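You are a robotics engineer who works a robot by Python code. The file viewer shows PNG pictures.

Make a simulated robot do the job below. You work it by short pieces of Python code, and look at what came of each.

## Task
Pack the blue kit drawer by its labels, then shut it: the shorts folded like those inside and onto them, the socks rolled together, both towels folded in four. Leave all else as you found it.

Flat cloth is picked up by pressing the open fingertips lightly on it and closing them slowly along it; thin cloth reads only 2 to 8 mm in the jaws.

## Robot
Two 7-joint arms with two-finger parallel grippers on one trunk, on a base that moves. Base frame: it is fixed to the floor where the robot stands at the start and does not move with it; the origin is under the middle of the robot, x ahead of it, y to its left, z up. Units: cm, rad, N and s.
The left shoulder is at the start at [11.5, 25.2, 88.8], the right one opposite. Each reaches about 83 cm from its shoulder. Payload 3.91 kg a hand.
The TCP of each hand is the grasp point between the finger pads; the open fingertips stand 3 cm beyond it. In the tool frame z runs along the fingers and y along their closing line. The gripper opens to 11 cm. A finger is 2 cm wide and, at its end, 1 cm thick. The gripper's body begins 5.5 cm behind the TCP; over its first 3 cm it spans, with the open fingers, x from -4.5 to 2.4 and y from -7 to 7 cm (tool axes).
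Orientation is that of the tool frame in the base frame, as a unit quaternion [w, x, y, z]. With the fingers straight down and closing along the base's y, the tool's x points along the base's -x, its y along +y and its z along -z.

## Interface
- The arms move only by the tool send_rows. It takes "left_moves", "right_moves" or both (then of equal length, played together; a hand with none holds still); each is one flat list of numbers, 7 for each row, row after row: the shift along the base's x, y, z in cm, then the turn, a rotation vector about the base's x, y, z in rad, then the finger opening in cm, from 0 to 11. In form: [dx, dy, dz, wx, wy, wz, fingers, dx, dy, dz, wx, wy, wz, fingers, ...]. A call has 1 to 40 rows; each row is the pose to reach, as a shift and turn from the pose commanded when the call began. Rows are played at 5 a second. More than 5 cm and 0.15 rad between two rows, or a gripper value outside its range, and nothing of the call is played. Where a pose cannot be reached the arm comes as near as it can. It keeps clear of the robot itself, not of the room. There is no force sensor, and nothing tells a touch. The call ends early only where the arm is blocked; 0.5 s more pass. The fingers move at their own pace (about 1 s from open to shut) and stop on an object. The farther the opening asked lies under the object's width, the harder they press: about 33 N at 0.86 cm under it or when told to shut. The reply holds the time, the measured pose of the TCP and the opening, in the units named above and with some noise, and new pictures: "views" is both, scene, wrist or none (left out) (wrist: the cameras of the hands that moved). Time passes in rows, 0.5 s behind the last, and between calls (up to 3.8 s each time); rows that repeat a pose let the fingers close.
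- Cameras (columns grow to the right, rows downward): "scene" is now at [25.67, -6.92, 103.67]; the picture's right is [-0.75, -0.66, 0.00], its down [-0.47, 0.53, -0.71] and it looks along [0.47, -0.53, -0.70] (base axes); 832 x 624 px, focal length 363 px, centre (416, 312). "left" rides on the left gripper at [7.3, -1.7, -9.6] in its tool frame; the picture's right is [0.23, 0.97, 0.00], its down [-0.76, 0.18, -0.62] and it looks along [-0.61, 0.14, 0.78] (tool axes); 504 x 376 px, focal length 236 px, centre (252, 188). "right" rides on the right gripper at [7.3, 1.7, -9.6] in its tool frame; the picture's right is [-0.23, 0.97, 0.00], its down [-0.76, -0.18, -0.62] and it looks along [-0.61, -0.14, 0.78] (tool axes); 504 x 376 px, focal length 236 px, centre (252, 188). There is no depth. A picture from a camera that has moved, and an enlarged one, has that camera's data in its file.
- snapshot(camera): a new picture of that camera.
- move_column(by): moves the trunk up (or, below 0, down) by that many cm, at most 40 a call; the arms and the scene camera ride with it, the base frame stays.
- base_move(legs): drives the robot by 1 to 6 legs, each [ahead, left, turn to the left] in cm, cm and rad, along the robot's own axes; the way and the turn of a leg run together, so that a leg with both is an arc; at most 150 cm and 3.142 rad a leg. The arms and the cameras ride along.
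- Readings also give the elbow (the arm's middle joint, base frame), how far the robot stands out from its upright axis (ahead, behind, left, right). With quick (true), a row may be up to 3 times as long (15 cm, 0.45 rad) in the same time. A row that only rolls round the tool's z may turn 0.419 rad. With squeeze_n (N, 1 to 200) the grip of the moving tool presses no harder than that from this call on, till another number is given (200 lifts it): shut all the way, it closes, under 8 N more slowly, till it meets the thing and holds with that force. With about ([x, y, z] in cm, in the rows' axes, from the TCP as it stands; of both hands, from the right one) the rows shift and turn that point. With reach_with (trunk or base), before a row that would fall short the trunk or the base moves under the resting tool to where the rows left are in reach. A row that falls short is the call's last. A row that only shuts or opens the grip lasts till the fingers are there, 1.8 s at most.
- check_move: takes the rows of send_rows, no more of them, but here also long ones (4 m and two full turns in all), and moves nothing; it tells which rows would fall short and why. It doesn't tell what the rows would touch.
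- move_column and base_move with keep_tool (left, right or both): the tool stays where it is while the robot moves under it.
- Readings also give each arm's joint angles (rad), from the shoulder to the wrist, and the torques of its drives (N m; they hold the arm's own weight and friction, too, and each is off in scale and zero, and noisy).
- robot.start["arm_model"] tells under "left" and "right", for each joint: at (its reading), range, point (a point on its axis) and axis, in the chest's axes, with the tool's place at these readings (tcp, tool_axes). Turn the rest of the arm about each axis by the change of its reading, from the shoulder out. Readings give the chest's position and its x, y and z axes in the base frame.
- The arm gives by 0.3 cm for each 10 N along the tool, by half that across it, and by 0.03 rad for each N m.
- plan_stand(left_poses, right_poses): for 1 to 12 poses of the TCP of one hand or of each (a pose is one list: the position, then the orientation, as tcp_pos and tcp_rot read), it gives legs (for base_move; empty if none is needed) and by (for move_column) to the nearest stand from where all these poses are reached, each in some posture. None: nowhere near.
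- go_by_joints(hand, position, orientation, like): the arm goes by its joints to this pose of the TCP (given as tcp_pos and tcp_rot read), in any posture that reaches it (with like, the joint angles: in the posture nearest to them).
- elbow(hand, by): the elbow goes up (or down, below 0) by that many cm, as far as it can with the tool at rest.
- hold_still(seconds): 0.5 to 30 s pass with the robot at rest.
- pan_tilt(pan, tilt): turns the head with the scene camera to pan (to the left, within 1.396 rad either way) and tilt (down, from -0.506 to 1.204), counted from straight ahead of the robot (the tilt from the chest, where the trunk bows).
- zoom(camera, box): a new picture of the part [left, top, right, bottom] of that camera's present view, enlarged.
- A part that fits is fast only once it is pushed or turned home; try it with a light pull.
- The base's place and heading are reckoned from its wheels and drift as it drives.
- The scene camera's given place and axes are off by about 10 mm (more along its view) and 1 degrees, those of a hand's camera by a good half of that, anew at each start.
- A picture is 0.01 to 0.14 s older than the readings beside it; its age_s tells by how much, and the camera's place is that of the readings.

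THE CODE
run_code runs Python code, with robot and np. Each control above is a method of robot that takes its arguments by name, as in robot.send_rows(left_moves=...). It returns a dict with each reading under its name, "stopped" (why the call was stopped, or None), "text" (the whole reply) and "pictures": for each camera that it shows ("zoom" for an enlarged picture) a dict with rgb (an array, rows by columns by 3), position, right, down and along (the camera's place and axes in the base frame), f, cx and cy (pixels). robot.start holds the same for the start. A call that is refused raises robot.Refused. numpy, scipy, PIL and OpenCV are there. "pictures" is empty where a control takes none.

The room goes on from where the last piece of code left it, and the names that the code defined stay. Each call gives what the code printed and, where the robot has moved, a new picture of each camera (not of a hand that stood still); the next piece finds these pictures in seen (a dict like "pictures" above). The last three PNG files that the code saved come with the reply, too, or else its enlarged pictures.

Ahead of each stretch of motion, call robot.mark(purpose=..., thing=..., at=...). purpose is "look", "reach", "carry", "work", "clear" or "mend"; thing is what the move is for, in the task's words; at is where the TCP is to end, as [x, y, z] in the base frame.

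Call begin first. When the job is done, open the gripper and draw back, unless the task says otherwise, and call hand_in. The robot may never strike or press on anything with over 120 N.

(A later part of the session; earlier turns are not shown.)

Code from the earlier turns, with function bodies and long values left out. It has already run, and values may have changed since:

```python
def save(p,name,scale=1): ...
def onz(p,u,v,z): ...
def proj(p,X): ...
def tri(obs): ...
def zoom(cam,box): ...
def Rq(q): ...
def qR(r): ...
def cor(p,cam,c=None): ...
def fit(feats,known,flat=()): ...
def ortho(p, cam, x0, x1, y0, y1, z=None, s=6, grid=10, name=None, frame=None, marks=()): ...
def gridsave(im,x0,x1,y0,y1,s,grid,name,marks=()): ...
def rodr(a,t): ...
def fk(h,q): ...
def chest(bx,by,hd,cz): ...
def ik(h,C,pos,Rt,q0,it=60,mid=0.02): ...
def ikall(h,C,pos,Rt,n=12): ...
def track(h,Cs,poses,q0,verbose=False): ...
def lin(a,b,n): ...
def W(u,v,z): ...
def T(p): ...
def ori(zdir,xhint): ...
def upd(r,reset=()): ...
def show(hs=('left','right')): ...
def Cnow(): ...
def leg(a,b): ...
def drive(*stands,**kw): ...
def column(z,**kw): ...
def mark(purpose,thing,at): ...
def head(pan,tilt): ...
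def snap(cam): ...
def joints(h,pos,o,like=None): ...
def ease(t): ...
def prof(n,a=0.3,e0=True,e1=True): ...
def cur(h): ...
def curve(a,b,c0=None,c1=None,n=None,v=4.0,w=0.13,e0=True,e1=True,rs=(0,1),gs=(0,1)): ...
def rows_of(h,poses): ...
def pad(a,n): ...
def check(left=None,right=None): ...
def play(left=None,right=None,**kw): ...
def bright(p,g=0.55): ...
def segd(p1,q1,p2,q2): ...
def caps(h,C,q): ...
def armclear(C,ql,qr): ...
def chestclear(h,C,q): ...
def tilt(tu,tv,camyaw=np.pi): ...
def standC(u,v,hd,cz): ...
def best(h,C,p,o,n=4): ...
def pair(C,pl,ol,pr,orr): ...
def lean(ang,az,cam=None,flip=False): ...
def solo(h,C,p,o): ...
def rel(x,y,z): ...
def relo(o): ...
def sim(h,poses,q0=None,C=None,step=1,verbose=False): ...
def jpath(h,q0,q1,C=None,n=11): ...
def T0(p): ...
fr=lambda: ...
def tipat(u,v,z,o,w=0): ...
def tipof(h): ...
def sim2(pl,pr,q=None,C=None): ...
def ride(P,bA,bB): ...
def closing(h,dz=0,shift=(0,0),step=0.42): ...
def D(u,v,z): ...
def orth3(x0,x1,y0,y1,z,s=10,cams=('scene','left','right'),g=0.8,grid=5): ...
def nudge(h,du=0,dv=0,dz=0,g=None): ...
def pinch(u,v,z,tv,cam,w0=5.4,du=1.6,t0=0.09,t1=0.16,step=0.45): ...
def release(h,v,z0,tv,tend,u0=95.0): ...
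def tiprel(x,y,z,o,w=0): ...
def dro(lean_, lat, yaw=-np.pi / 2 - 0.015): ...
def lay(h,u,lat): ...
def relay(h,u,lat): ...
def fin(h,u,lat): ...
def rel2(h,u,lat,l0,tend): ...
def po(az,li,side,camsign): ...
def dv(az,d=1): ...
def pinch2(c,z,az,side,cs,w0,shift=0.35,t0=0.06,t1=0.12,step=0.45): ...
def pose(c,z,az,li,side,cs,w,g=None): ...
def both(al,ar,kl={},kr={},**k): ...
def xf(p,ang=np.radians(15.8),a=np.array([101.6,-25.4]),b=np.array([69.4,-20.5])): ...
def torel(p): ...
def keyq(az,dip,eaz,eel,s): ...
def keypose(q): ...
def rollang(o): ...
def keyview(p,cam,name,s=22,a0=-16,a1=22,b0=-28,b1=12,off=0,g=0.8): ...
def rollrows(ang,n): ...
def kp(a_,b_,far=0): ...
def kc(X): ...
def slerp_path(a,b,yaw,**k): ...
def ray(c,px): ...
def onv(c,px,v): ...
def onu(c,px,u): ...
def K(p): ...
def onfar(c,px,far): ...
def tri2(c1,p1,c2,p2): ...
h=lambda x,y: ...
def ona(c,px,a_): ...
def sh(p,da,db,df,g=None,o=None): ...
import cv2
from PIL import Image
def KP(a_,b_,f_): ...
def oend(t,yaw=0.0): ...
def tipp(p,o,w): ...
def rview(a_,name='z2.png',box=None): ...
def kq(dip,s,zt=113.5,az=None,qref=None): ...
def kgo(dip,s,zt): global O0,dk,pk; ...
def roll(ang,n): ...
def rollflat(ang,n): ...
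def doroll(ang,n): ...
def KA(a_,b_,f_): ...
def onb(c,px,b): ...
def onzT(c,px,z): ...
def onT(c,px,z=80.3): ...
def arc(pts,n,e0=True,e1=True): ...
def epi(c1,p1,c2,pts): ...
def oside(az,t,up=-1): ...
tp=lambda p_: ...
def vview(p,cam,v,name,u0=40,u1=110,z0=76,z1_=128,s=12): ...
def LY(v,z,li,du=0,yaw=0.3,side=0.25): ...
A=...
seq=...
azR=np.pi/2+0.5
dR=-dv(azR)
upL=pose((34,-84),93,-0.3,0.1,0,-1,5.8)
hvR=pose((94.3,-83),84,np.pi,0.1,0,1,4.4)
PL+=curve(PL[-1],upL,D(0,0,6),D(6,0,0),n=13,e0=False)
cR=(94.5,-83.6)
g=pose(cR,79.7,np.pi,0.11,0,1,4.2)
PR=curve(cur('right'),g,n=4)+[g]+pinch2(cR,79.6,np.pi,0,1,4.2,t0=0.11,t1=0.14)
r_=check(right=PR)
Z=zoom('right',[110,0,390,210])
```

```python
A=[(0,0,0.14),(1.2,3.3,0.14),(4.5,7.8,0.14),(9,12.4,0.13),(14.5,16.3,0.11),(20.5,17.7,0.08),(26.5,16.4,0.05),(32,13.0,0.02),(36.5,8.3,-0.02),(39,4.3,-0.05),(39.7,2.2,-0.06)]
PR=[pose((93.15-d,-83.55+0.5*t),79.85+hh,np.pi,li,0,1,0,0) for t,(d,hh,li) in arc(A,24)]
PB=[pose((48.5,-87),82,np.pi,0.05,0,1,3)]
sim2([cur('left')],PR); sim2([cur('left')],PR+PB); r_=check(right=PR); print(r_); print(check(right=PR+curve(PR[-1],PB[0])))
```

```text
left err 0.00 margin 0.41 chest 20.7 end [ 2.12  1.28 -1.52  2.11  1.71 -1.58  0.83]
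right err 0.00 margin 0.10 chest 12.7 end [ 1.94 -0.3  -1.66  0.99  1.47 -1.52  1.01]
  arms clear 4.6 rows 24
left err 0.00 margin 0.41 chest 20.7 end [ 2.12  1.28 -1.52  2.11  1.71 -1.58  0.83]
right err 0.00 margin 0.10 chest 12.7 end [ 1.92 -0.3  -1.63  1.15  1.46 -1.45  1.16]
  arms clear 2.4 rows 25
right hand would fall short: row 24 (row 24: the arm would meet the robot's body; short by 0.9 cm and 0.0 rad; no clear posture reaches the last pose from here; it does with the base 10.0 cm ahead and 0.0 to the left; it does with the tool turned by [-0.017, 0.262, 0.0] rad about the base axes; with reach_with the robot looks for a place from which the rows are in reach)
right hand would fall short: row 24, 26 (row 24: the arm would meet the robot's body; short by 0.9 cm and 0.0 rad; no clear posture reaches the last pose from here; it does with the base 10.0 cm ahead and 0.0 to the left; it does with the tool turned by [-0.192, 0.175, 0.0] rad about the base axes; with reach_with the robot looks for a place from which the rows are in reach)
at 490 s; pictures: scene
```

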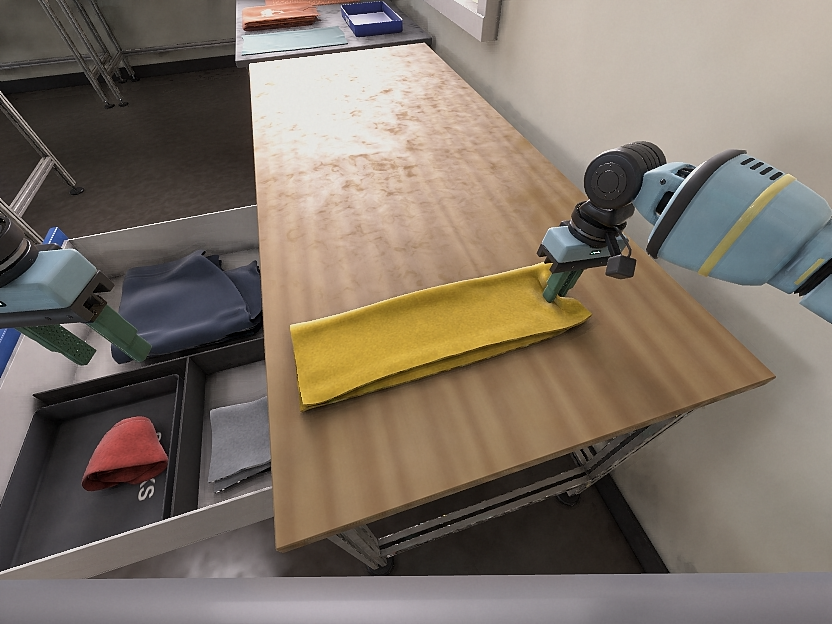

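```python
A=[(0,0,0.14),(1.2,3.3,0.14),(4.5,7.8,0.14),(9,12.4,0.13),(14.5,16.3,0.12),(20.5,17.7,0.11),(26.5,16.4,0.09),(32,13.0,0.07),(36.5,8.3,0.06),(39,4.3,0.05),(39.6,2.2,0.05)]
PR=[pose((93.15-d,-83.55+0.5*t),79.85+hh,np.pi,li,0,1,0,0) for t,(d,hh,li) in arc(A,24)]
PL=curve(cur('left'),pose((28,-83),92,-0.15,0.15,0,-1,5.8),n=10)
PB=[pose((48.5,-87),82,np.pi,0.27,0,1,3)]
sim2(PL,PR+PB); r_=check(left=PL,right=PR); print(r_); print(check(right=PR+curve(PR[-1],PB[0])))
if 'every row' in r_:
    mark('work','yellow towel',PR[-1][0])
    play(left=PL,right=PR); show()
    orth3(44,80,-98,-68,80.8,s=18,cams=('scene','right'),g=0.9,grid=2)
    Z=snap('right'); save(Z,'z2.png',2)
```

```text
left err 0.00 margin 0.41 chest 20.9 end [ 1.96  1.44 -1.37  2.05  1.71 -1.56  0.77]
right err 0.00 margin 0.18 chest 13.5 end [ 1.86 -0.15 -1.57  1.3   1.48 -1.3   1.14]
  arms clear 11.1 rows 25
every row is in reach
every row is in reach
left T [ 27.6  -82.89  95.33] cmd-meas [-0.04 -0.05  0.14] rot 0.005 w 5.71 q [ 2.02  1.44 -1.44  2.05  1.71 -1.55  0.76] tq [ 8.55  0.85  8.79 -1.39  0.33 -0.2  -0.22] elb [   2.44 -103.44  111.6 ]
right T [ 53.72 -83.    85.02] cmd-meas [-0.02 -0.05  0.05] rot 0.004 w 0.53 q [ 1.86 -0.22 -1.53  1.08  1.38 -1.51  1.  ] tq [22.29 -2.26  7.05  1.95  0.03  0.07  0.02] elb [  78.91 -102.01  105.19]
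base [  53.64 -133.9 ] 1.274 chest z 112.57 t 495.0 out [53.0, 30.0, 65.0, 32.0]
at 495 s; pictures: scene, right, left, o1.png, o2.png, z2.png
```

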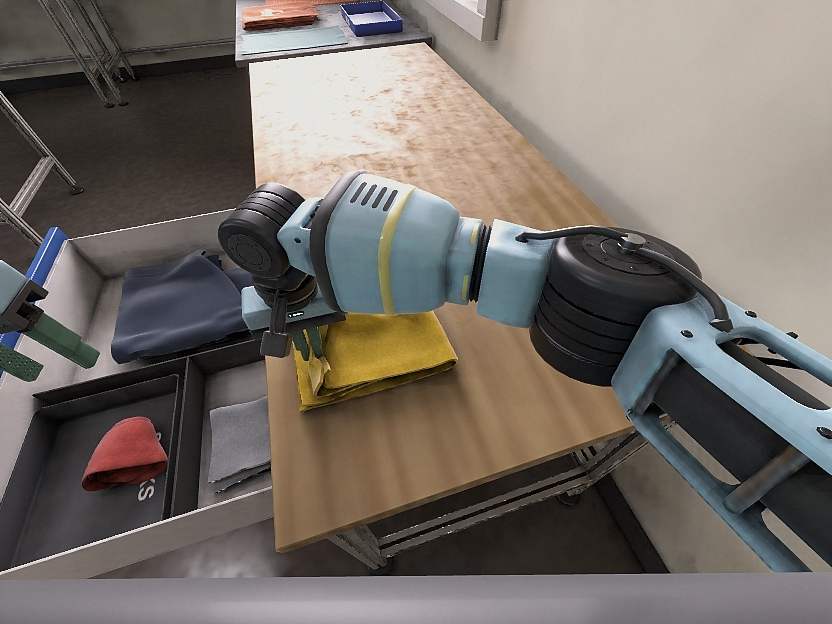

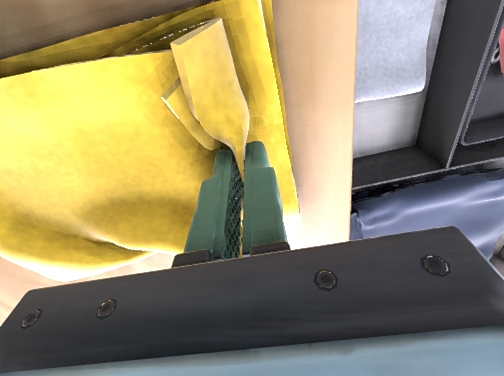

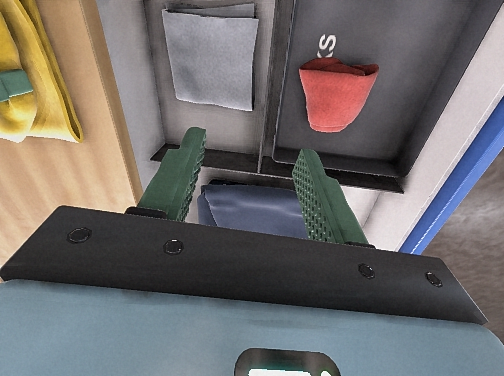

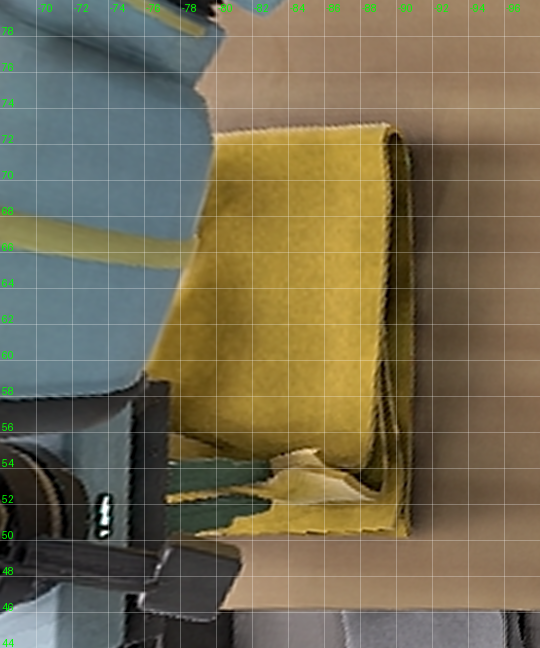

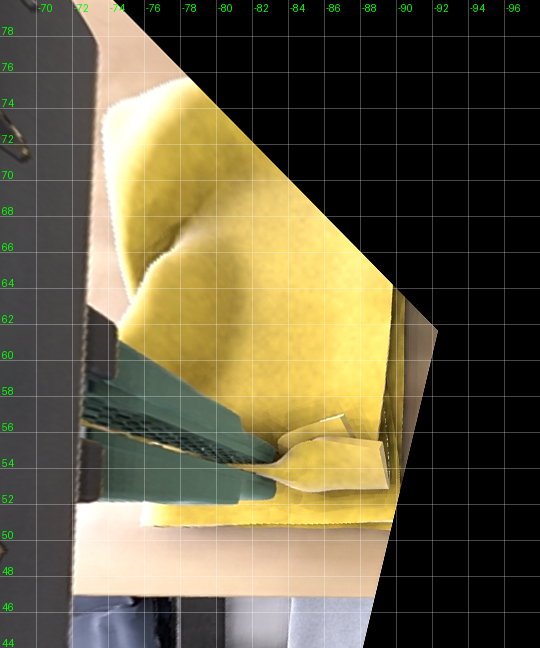

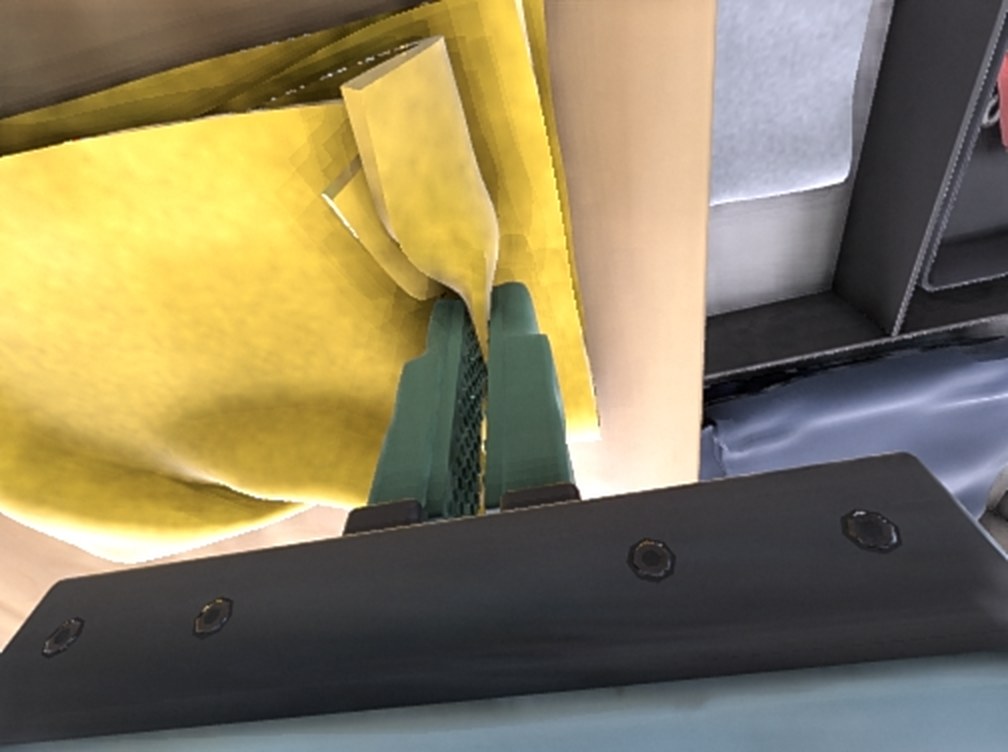

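```python
seq=[(0.0,0.7,0.0,0.06,2.05),(0.1,0.8,1.7,0.08,2.0),(0.4,1.7,2.5,0.11,1.95),(0.9,2.8,2.9,0.14,1.95),(1.5,3.9,3.0,0.18,1.95),(2.3,4.8,3.0,0.22,1.95),(3.2,5.4,3.0,0.25,2.0),(4.0,5.7,3.0,0.27,2.4),(4.1,5.5,3.2,0.28,4.3)]
PR=[]
for d,dvv,w_,li,hh in seq:
    wc=max(w_,0.55)
    PR.append(pose((53.55+0.27-d-wc/2,-83.05-dvv),79.85+hh,np.pi,li,0,1,wc,w_))
wait=pose((82,-88),98,np.pi,0.1,0,1,5)
PR+=curve(PR[-1],wait,D(1,0,7),D(-10,0,0),v=4,e0=False)
hv=pose((51.5,-83),85.5,0,0.17,0,-1,5.6)
nL=12
PL=[cur('left')]*(len(PR)-nL+3)+curve(cur('left'),hv,D(10,0,1),D(-3,0,4),n=nL)
sim2(PL,PR); r_=check(left=PL,right=PR); print(len(PR),r_)
if 'every row' in r_:
    mark('work','yellow towel',PR[7][0])
    play(left=PL,right=PR); show()
    orth3(44,80,-98,-68,81.2,s=18,cams=('scene','left'),g=0.9,grid=2)
    Z=zoom('scene',[270,280,480,430]); save(Z,'z1.png',1)
```

```text
left err 0.00 margin 0.43 chest 18.7 end [ 1.96  0.81 -1.56  1.96  1.5  -1.37  1.44]
right err 0.00 margin 0.20 chest 14.3 end [ 2.29  0.59 -1.62  1.65  1.83 -1.56  0.77]
  arms clear 10.2 rows 23
20 every row is in reach
left T [ 50.94 -82.9   88.88] cmd-meas [ 0.06 -0.09  0.14] rot 0.007 w 5.63 q [ 1.98  0.81 -1.58  1.95  1.51 -1.36  1.44] tq [15.13  0.73  9.54 -0.86  0.26 -0.12 -0.29] elb [ 17.72 -89.64 109.29]
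right T [ 82.32 -87.96 101.24] cmd-meas [-0.02 -0.04  0.04] rot 0.005 w 4.95 q [ 2.06  0.56 -1.3   1.65  1.66 -1.77  0.8 ] tq [22.99 -0.39  8.74  0.65  0.12  0.02 -0.04] elb [ 103.07 -110.89  111.98]
base [  53.64 -133.9 ] 1.274 chest z 112.49 t 500.1 out [58.0, 30.0, 54.0, 48.0]
at 500 s; pictures: scene, right, left, o1.png, o2.png, z1.png
```

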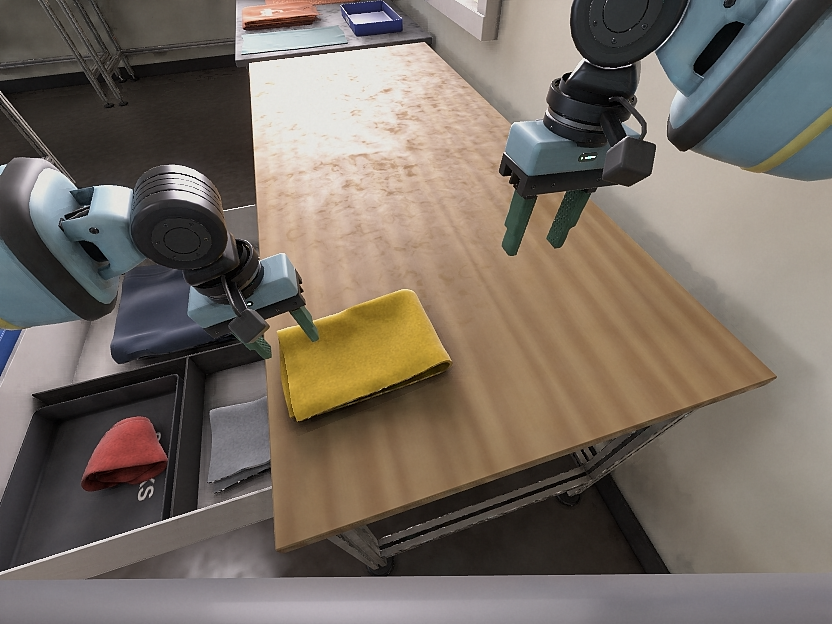

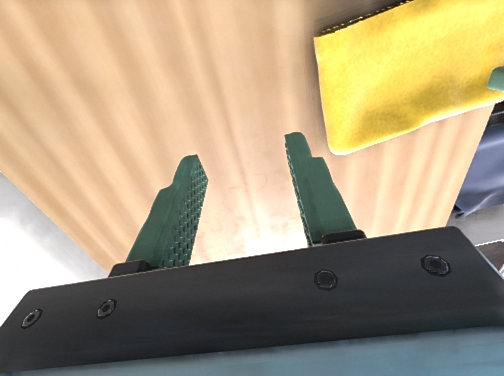

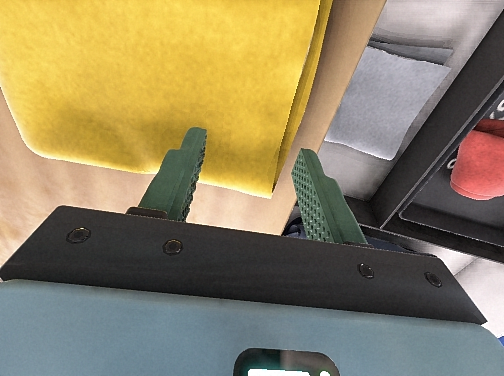

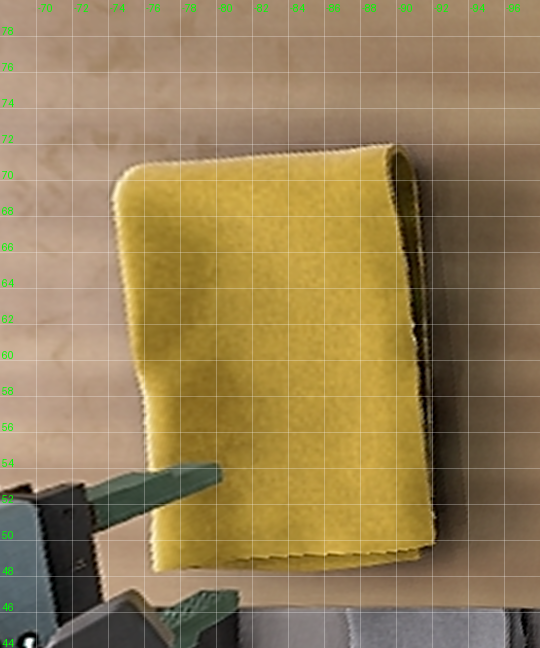

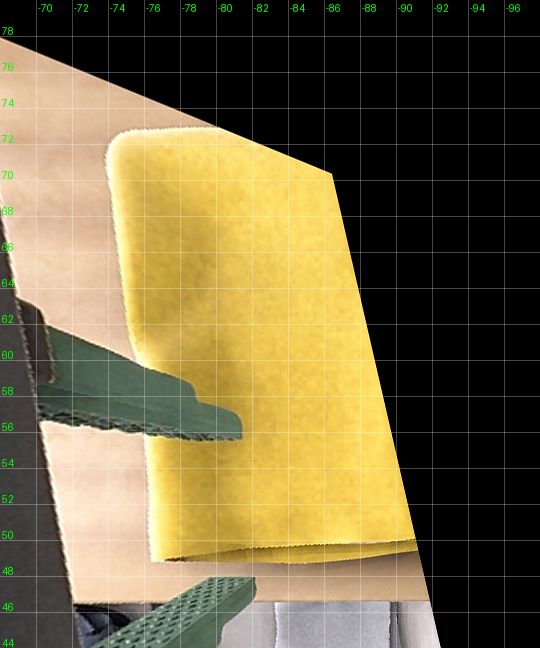

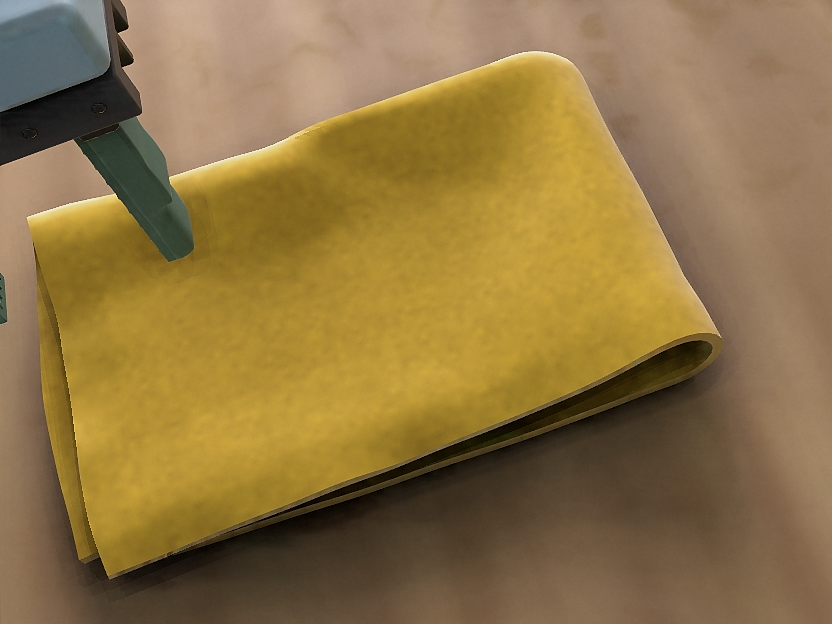

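```python
w0=5.8; azP=0.07; c0=np.array([47.95+w0/2,-83.9])
g0=pose(c0,80.2,azP,0.18,0,-1,w0)
PL=curve(cur('left'),g0,n=5)+[g0]
n=13
for i in range(1,n+1):
    t=i/n; w_=w0*(1-t); wc=max(w_,1.1)
    PL.append(pose(c0+dv(azP)*0.35*(w0-w_),80.12+0.35*max(0,t-0.5)*2,azP,0.18,0,-1,wc,w_))
PL.append(PL[-1])
r_=check(left=PL); print(r_)
if 'every row' in r_:
    mark('reach','yellow towel',PL[-1][0])
    play(left=PL); show(('left',)); print(tipof('left'))
    Z=zoom('left',[130,0,390,195]); save(Z,'z2.png',2)
    Z=zoom('scene',[250,290,460,440]); save(Z,'z1.png',1)
```

```text
every row is in reach
left T [ 52.25 -83.68  84.13] cmd-meas [ 0.1  -0.11 -0.52] rot 0.008 w 1.51 q [ 1.9   0.77 -1.63  1.94  1.4  -1.27  1.55] tq [ 9.97 -0.58  4.14 -1.66 -0.16  0.14 -0.23] elb [ 18.71 -89.51 106.9 ]
base [  53.64 -133.9 ] 1.274 chest z 112.48 t 504.1 out [58.0, 30.0, 53.0, 48.0]
[ 52.81 -83.64  81.18]
at 504 s; pictures: scene, left, z2.png, z1.png
```

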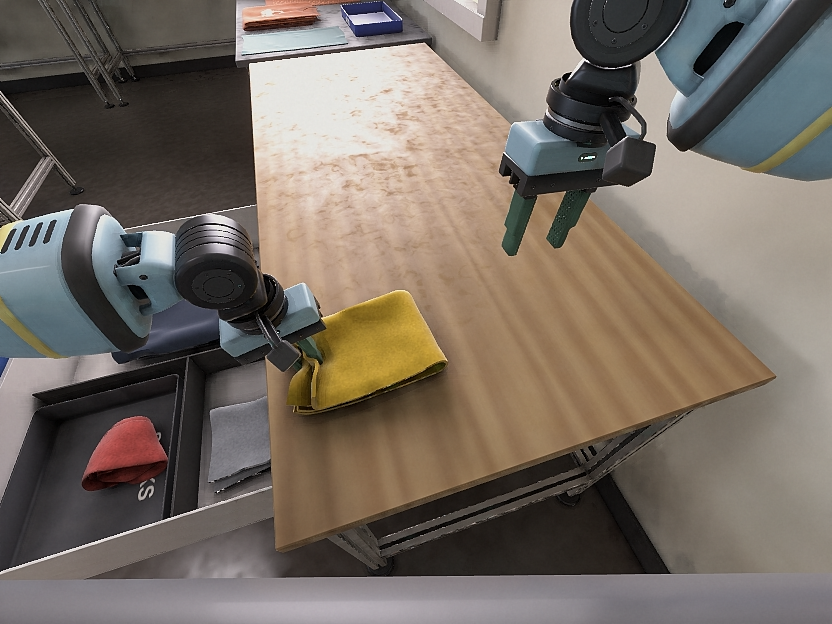

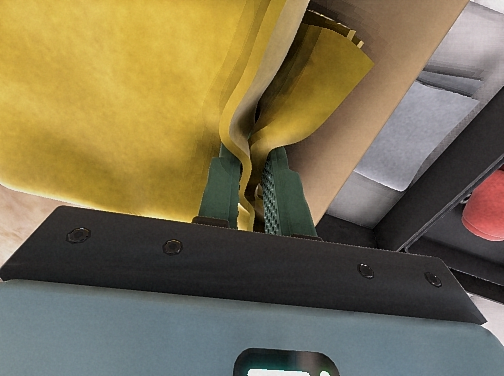

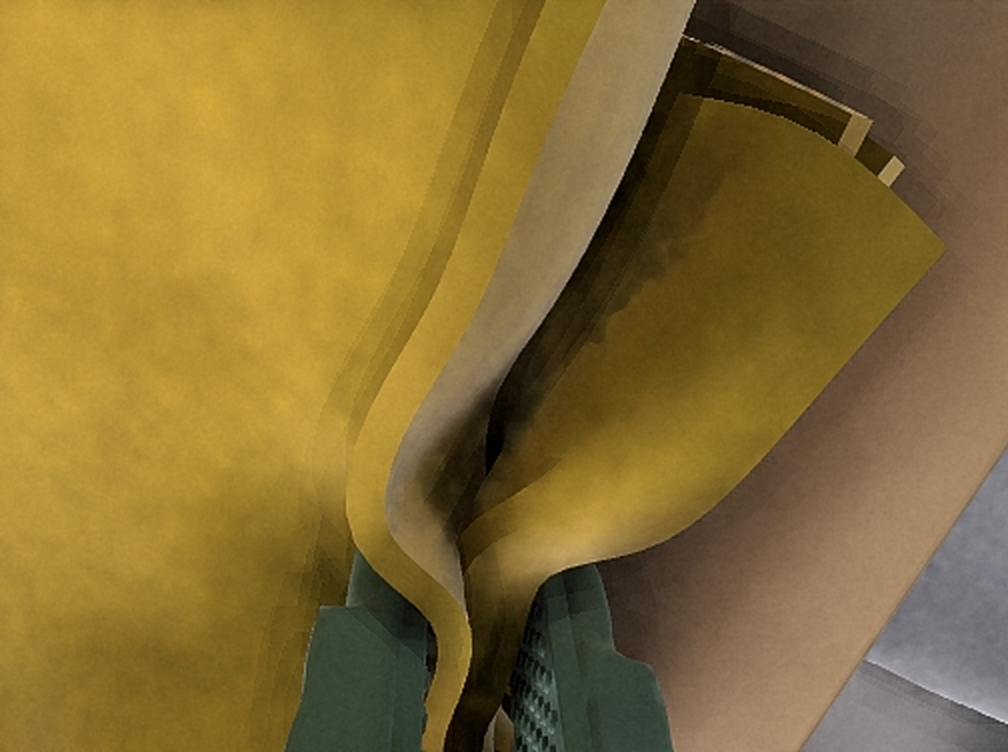

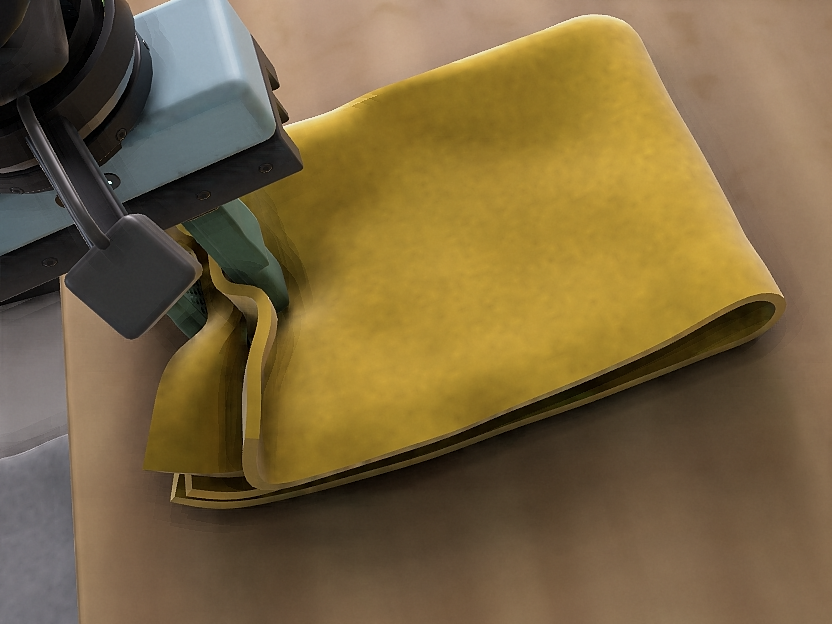

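```python
a=cur('left')
g1=pose((57,-85),101.5,azP-0.5,0.1,0,-1,0,0)
PL=curve(a,g1,D(3,0,6),D(5,1.5,-7),v=2.6)
print([T(p_[0]).round(0).tolist() for p_ in PL]); sim2(PL,[cur('right')])
r_=check(left=PL); print(r_)
mark('carry','yellow towel',W(38,-74,68))
play(left=PL); show(('left',))
Z=snap('left'); save(Z,'z2.png',2)
Z=zoom('scene',[230,200,490,420]); save(Z,'z1.png',1)
```

```text
[[53.0, -84.0, 84.0], [53.0, -84.0, 86.0], [54.0, -84.0, 87.0], [55.0, -84.0, 89.0], [57.0, -84.0, 91.0], [58.0, -84.0, 94.0], [58.0, -84.0, 96.0], [59.0, -84.0, 98.0], [58.0, -84.0, 101.0], [58.0, -85.0, 103.0], [57.0, -85.0, 104.0], [57.0, -85.0, 105.0]]
left err 0.00 margin 0.43 chest 16.8 end [ 2.35  0.58 -1.57  1.79  1.88 -1.58  1.09]
right err 0.00 margin 0.37 chest 20.6 end [ 2.29  0.59 -1.62  1.65  1.83 -1.56  0.77]
  arms clear 8.6 rows 12
every row is in reach
left T [ 56.75 -84.75 104.46] cmd-meas [-0.01 -0.13  0.07] rot 0.004 w 1.34 q [ 2.24  0.57 -1.44  1.79  1.81 -1.68  1.12] tq [16.36 -1.29  9.45 -2.43  0.23 -0.23 -0.19] elb [ 25.08 -87.72 117.  ]
base [  53.64 -133.9 ] 1.274 chest z 112.48 t 507.2 out [58.0, 30.0, 48.0, 48.0]
at 509 s; pictures: scene, left, z2.png, z1.png
```

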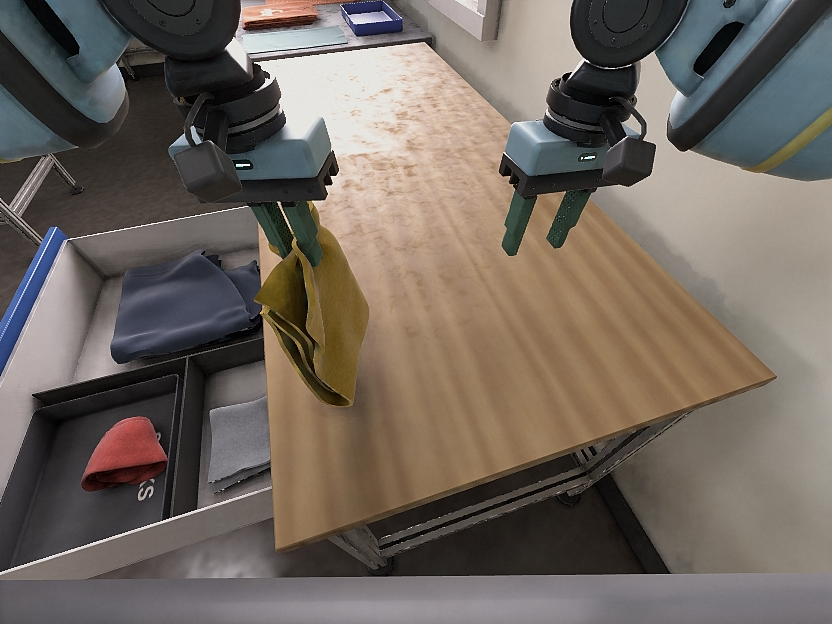

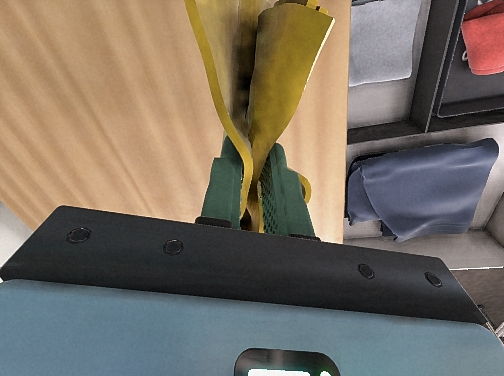

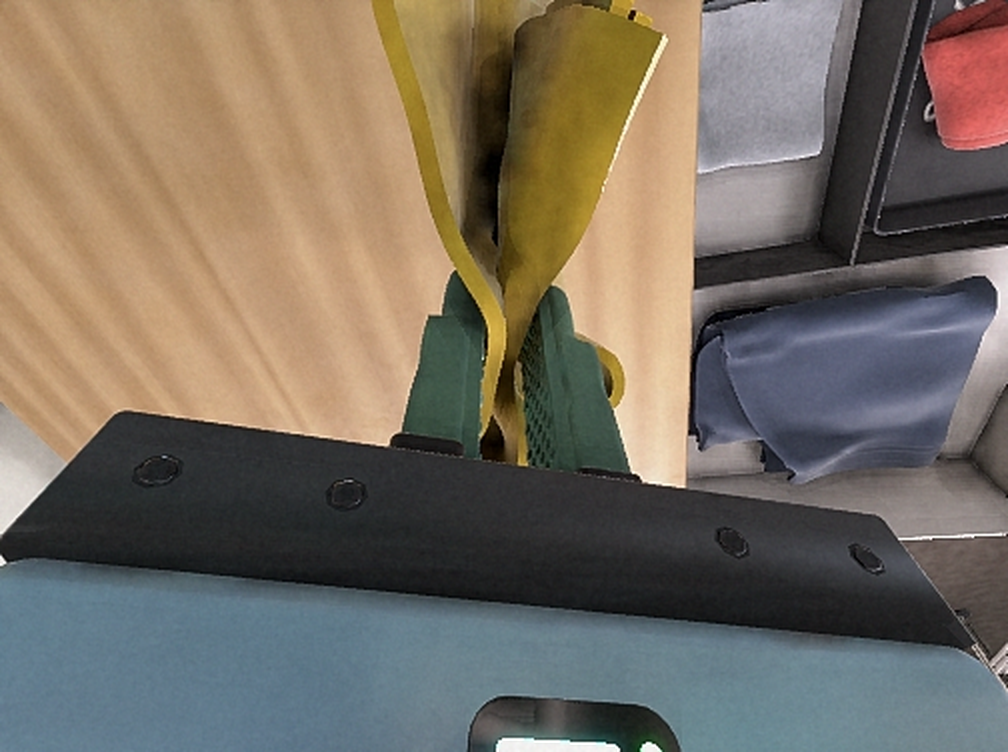

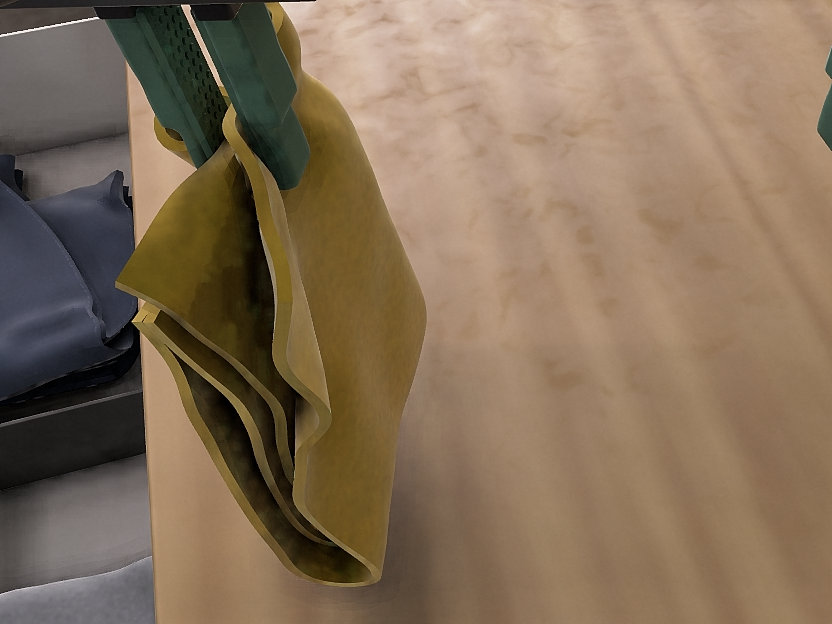

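```python
a=cur('left')
g1=pose((37.8,-90.3),88,-np.pi/2,0.08,0,-1,0,0)
PL=curve(a,g1,D(-14,-3,2),D(-0.5,0,16),v=3.0,rs=(0,0.7))
print([T(p_[0]).round(0).tolist() for p_ in PL]); sim('left',PL)
r_=check(left=PL); print(r_)
if 'every row' in r_:
    play(left=PL); show(('left',))
    Hl=snap('left'); save(Hl,'z2.png',2)
    Z=zoom('scene',[110,330,350,510]); b_=bright(Z,0.7); b_=b_['rgb'] if isinstance(b_,dict) else b_; Image.fromarray(b_).save('z1.png')
```

```text
[[56.0, -85.0, 105.0], [55.0, -85.0, 105.0], [54.0, -86.0, 105.0], [52.0, -86.0, 105.0], [50.0, -86.0, 105.0], [48.0, -87.0, 106.0], [45.0, -88.0, 105.0], [43.0, -88.0, 105.0], [41.0, -89.0, 104.0], [40.0, -89.0, 102.0], [39.0, -90.0, 100.0], [38.0, -90.0, 98.0], [38.0, -90.0, 96.0], [38.0, -90.0, 94.0], [38.0, -90.0, 93.0], [38.0, -90.0, 92.0], [38.0, -90.0, 91.0]]
left err 0.00 margin 0.23 chest 13.2 end [ 2.08  1.17 -1.63  2.28  1.61 -1.54 -0.16]
every row is in reach
left T [ 37.76 -89.98  90.88] cmd-meas [ 0.04 -0.08  0.15] rot 0.007 w 0.88 q [ 1.92  1.16 -1.45  2.28  1.59 -1.61 -0.16] tq [10.08  1.19  7.74 -0.71  0.19 -0.3  -0.34] elb [  8.03 -96.27 109.29]
base [  53.64 -133.9 ] 1.274 chest z 112.35 t 515.2 out [58.0, 30.0, 61.0, 48.0]
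at 516 s; pictures: scene, left, z2.png, z1.png
```

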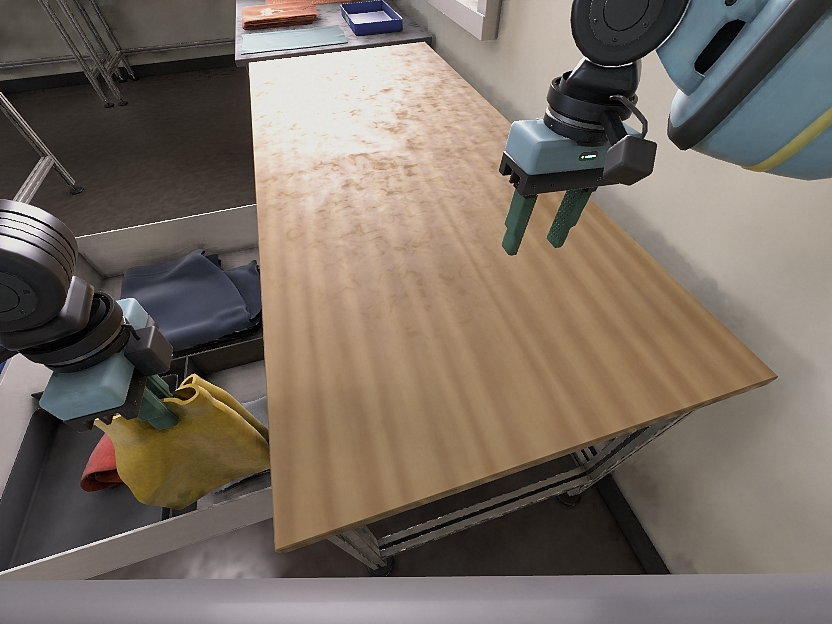

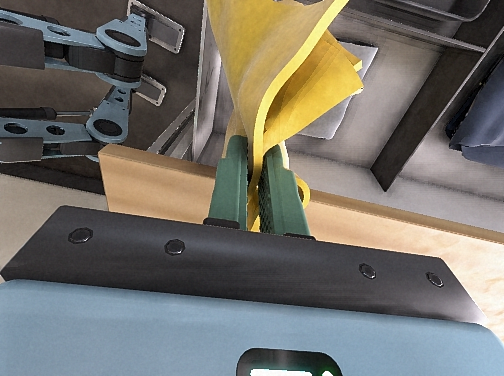

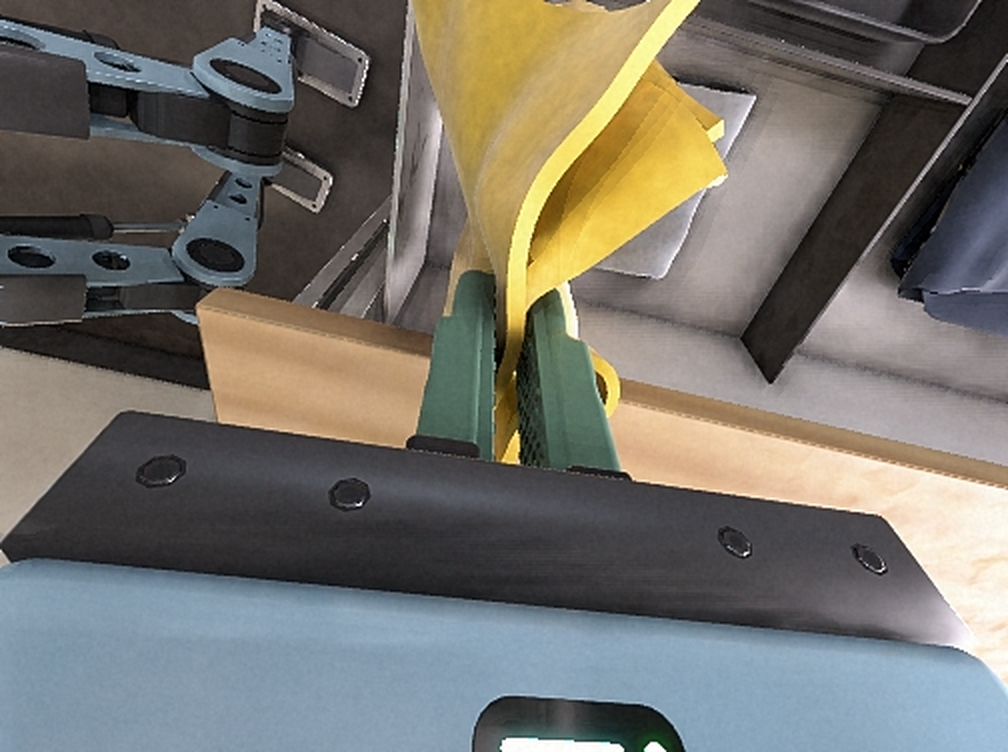

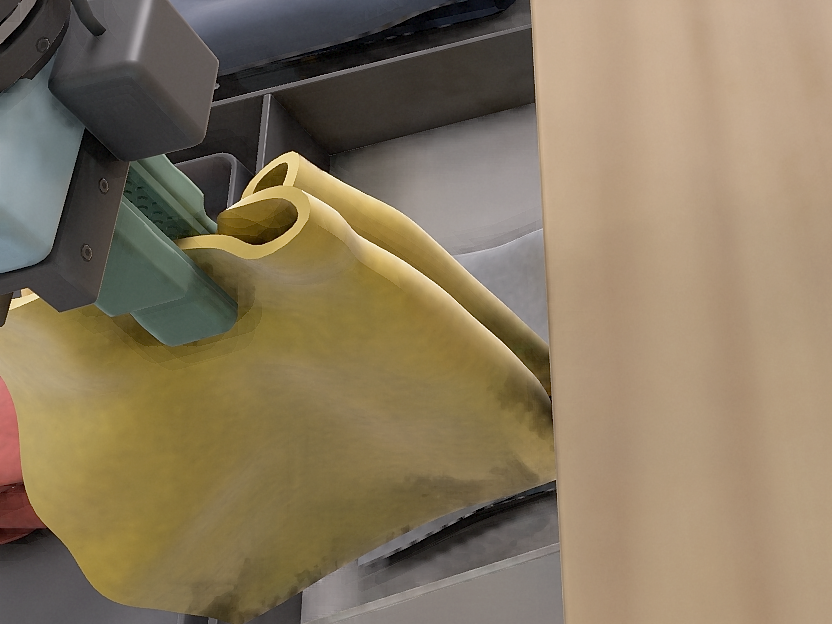

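```python
cz=cor(Z,'scene')
for nm,px in [('botL',(230,622)),('botR',(555,480)),('side',(100,595))]:
    print(nm,[(z_,onT(cz,px,z_).tolist()) for z_ in (67,68.5,70,76,80)])
print('wall top',onT(cz,(560,545),74),onT(cz,(310,620),74))
```

```text
botL [(67, [28.2, -93.4]), (68.5, [29.0, -93.9]), (70, [29.8, -94.5]), (76, [33.0, -96.5]), (80, [35.2, -97.9])]
botR [(67, [41.8, -91.7]), (68.5, [42.3, -92.2]), (70, [42.8, -92.8]), (76, [44.6, -95.1]), (80, [45.8, -96.6])]
side [(67, [22.7, -90.6]), (68.5, [23.7, -91.2]), (70, [24.6, -91.8]), (76, [28.4, -94.2]), (80, [30.9, -95.7])]
wall top [ 44.  -96.8] [ 34.9 -96.7]
at 516 s; pictures: none, as the robot has not moved
```

```python
a=cur('left')
g1=pose((39.4,-90.0),82.0,-np.pi/2,0.08,0,-1,0,0)
PL=curve(a,g1,D(1.8,0,-0.3),D(0,0,3),v=2.0,e1=False)
A=[(-90,82,0.08),(-86.2,80.1,0.1),(-82.2,77.4,0.12),(-78.6,73.6,0.14),(-75.8,69.2,0.16),(-74.5,65.7,0.17)]
PL+=[pose((39.4,v_),zz,-np.pi/2,li,0,-1,0,0) for t,(v_,zz,li) in arc(A,11,e0=False)]
sim('left',PL); r_=check(left=PL); print(r_); print(check(left=PL+curve(PL[-1],pose((39.4,-69),65.3,-np.pi/2,-0.05,0,-1,3))))
if 'every row' in r_:
    play(left=PL); show(('left',))
    orth3(24,54,-100,-62,64.0,s=16,cams=('left',),g=0.8,grid=2)
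    Z=zoom('scene',[130,320,330,510]); b_=bright(Z,0.7); b_=b_['rgb'] if isinstance(b_,dict) else b_; Image.fromarray(b_).save('z1.png')
```

```text
left err 0.00 margin 0.24 chest 16.2 end [ 1.59  0.72 -1.52  1.26  1.44 -1.32 -0.74]
every row is in reach
every row is in reach
left T [ 39.43 -73.94  68.6 ] cmd-meas [-0.02 -0.05  0.14] rot 0.007 w 0.88 q [ 1.61  0.72 -1.57  1.24  1.46 -1.29 -0.75] tq [16.74  3.65  7.14 -0.15  0.17 -0.39 -0.27] elb [ 19.91 -91.12  99.71]
base [  53.64 -133.9 ] 1.274 chest z 112.62 t 519.1 out [62.0, 30.0, 52.0, 48.0]
at 519 s; pictures: scene, left, o1.png, z1.png
```

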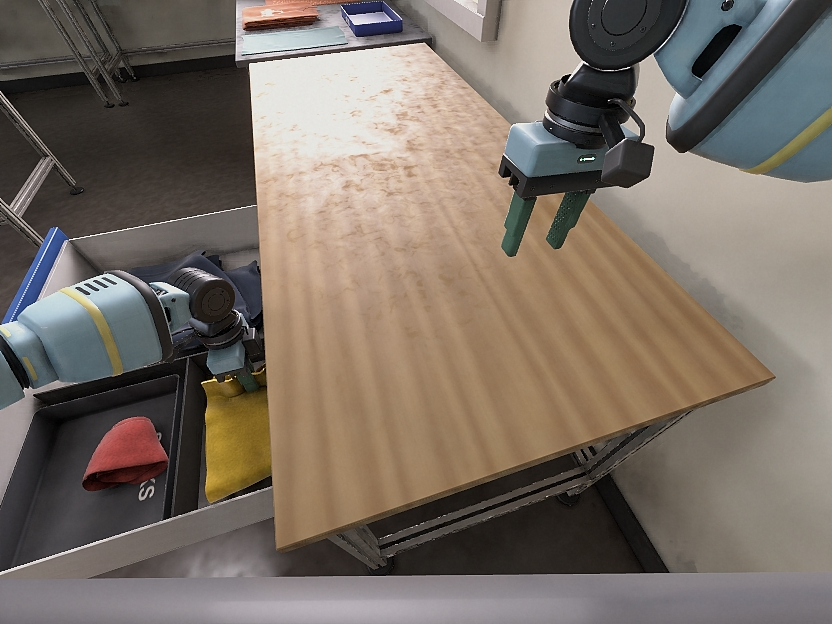

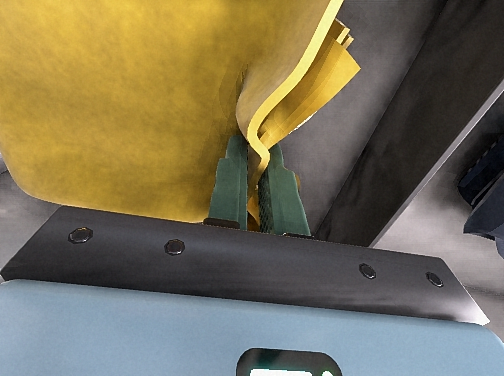

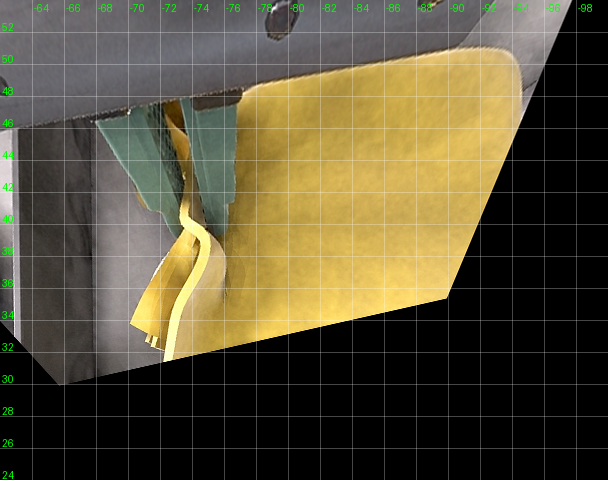

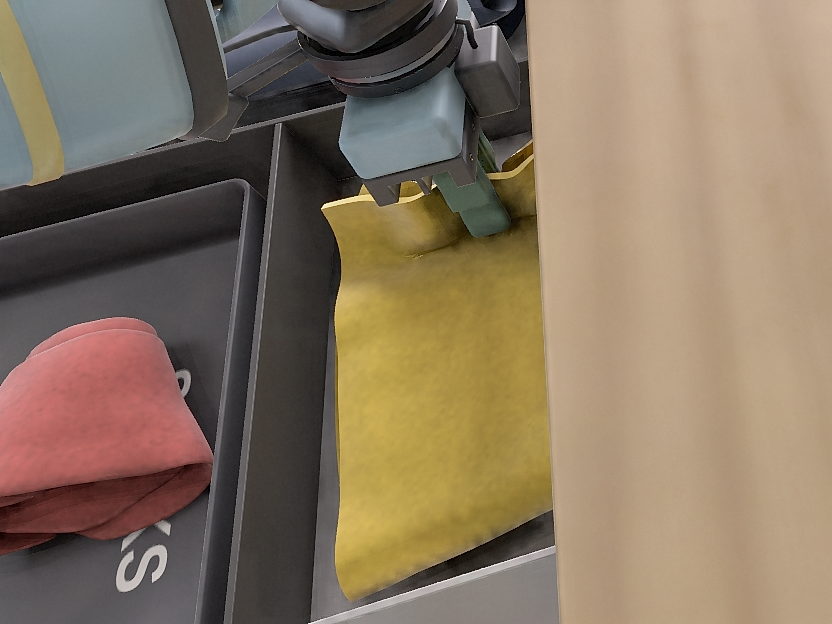

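```python
seq=[(0.0,1.8,0.15,65.7),(0.2,2.8,0.12,65.8),(0.8,3.2,0.07,66.1),(1.6,3.0,0.03,66.4),(2.4,2.6,0.0,66.5),(3.1,2.2,0.0,66.8),(3.4,2.2,0.0,68.6)]
PL=[pose((39.4,-74.5-0.45+d+w_/2),zz,-np.pi/2,li,0,-1,w_) for d,w_,li,zz in seq]
up=pose((33,-80),92,-np.pi/2,0.0,0,-1,5)
PL+=curve(PL[-1],up,D(0,0,9),D(1,2,-8),v=3.8,e0=False)
sim('left',PL); r_=check(left=PL); print(r_)
if 'every row' in r_:
    mark('clear','yellow towel',PL[-1][0])
    play(left=PL); show(('left',))
    Z=zoom('left',[120,0,400,210]); b_=bright(Z,0.9); b_=b_['rgb'] if isinstance(b_,dict) else b_; Image.fromarray(cv2.resize(b_,None,fx=2,fy=2,interpolation=cv2.INTER_CUBIC)).save('z2.png')
    Z=zoom('scene',[130,330,330,520]); b_=bright(Z,0.7); b_=b_['rgb'] if isinstance(b_,dict) else b_; Image.fromarray(b_).save('z1.png')
```

```text
left err 0.00 margin 0.39 chest 24.4 end [ 2.14  1.19 -1.59  1.98  1.62 -1.61 -0.49]
every row is in reach
left T [ 32.99 -79.97  94.83] cmd-meas [ 0.01 -0.03  0.17] rot 0.007 w 5.03 q [ 1.98  1.19 -1.4   1.98  1.58 -1.67 -0.49] tq [11.06  1.6   8.9  -1.45  0.11 -0.35 -0.19] elb [  7.38 -96.92 110.8 ]
base [  53.64 -133.9 ] 1.274 chest z 112.55 t 522.8 out [58.0, 30.0, 62.0, 48.0]
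at 523 s; pictures: scene, left, z2.png, z1.png
```

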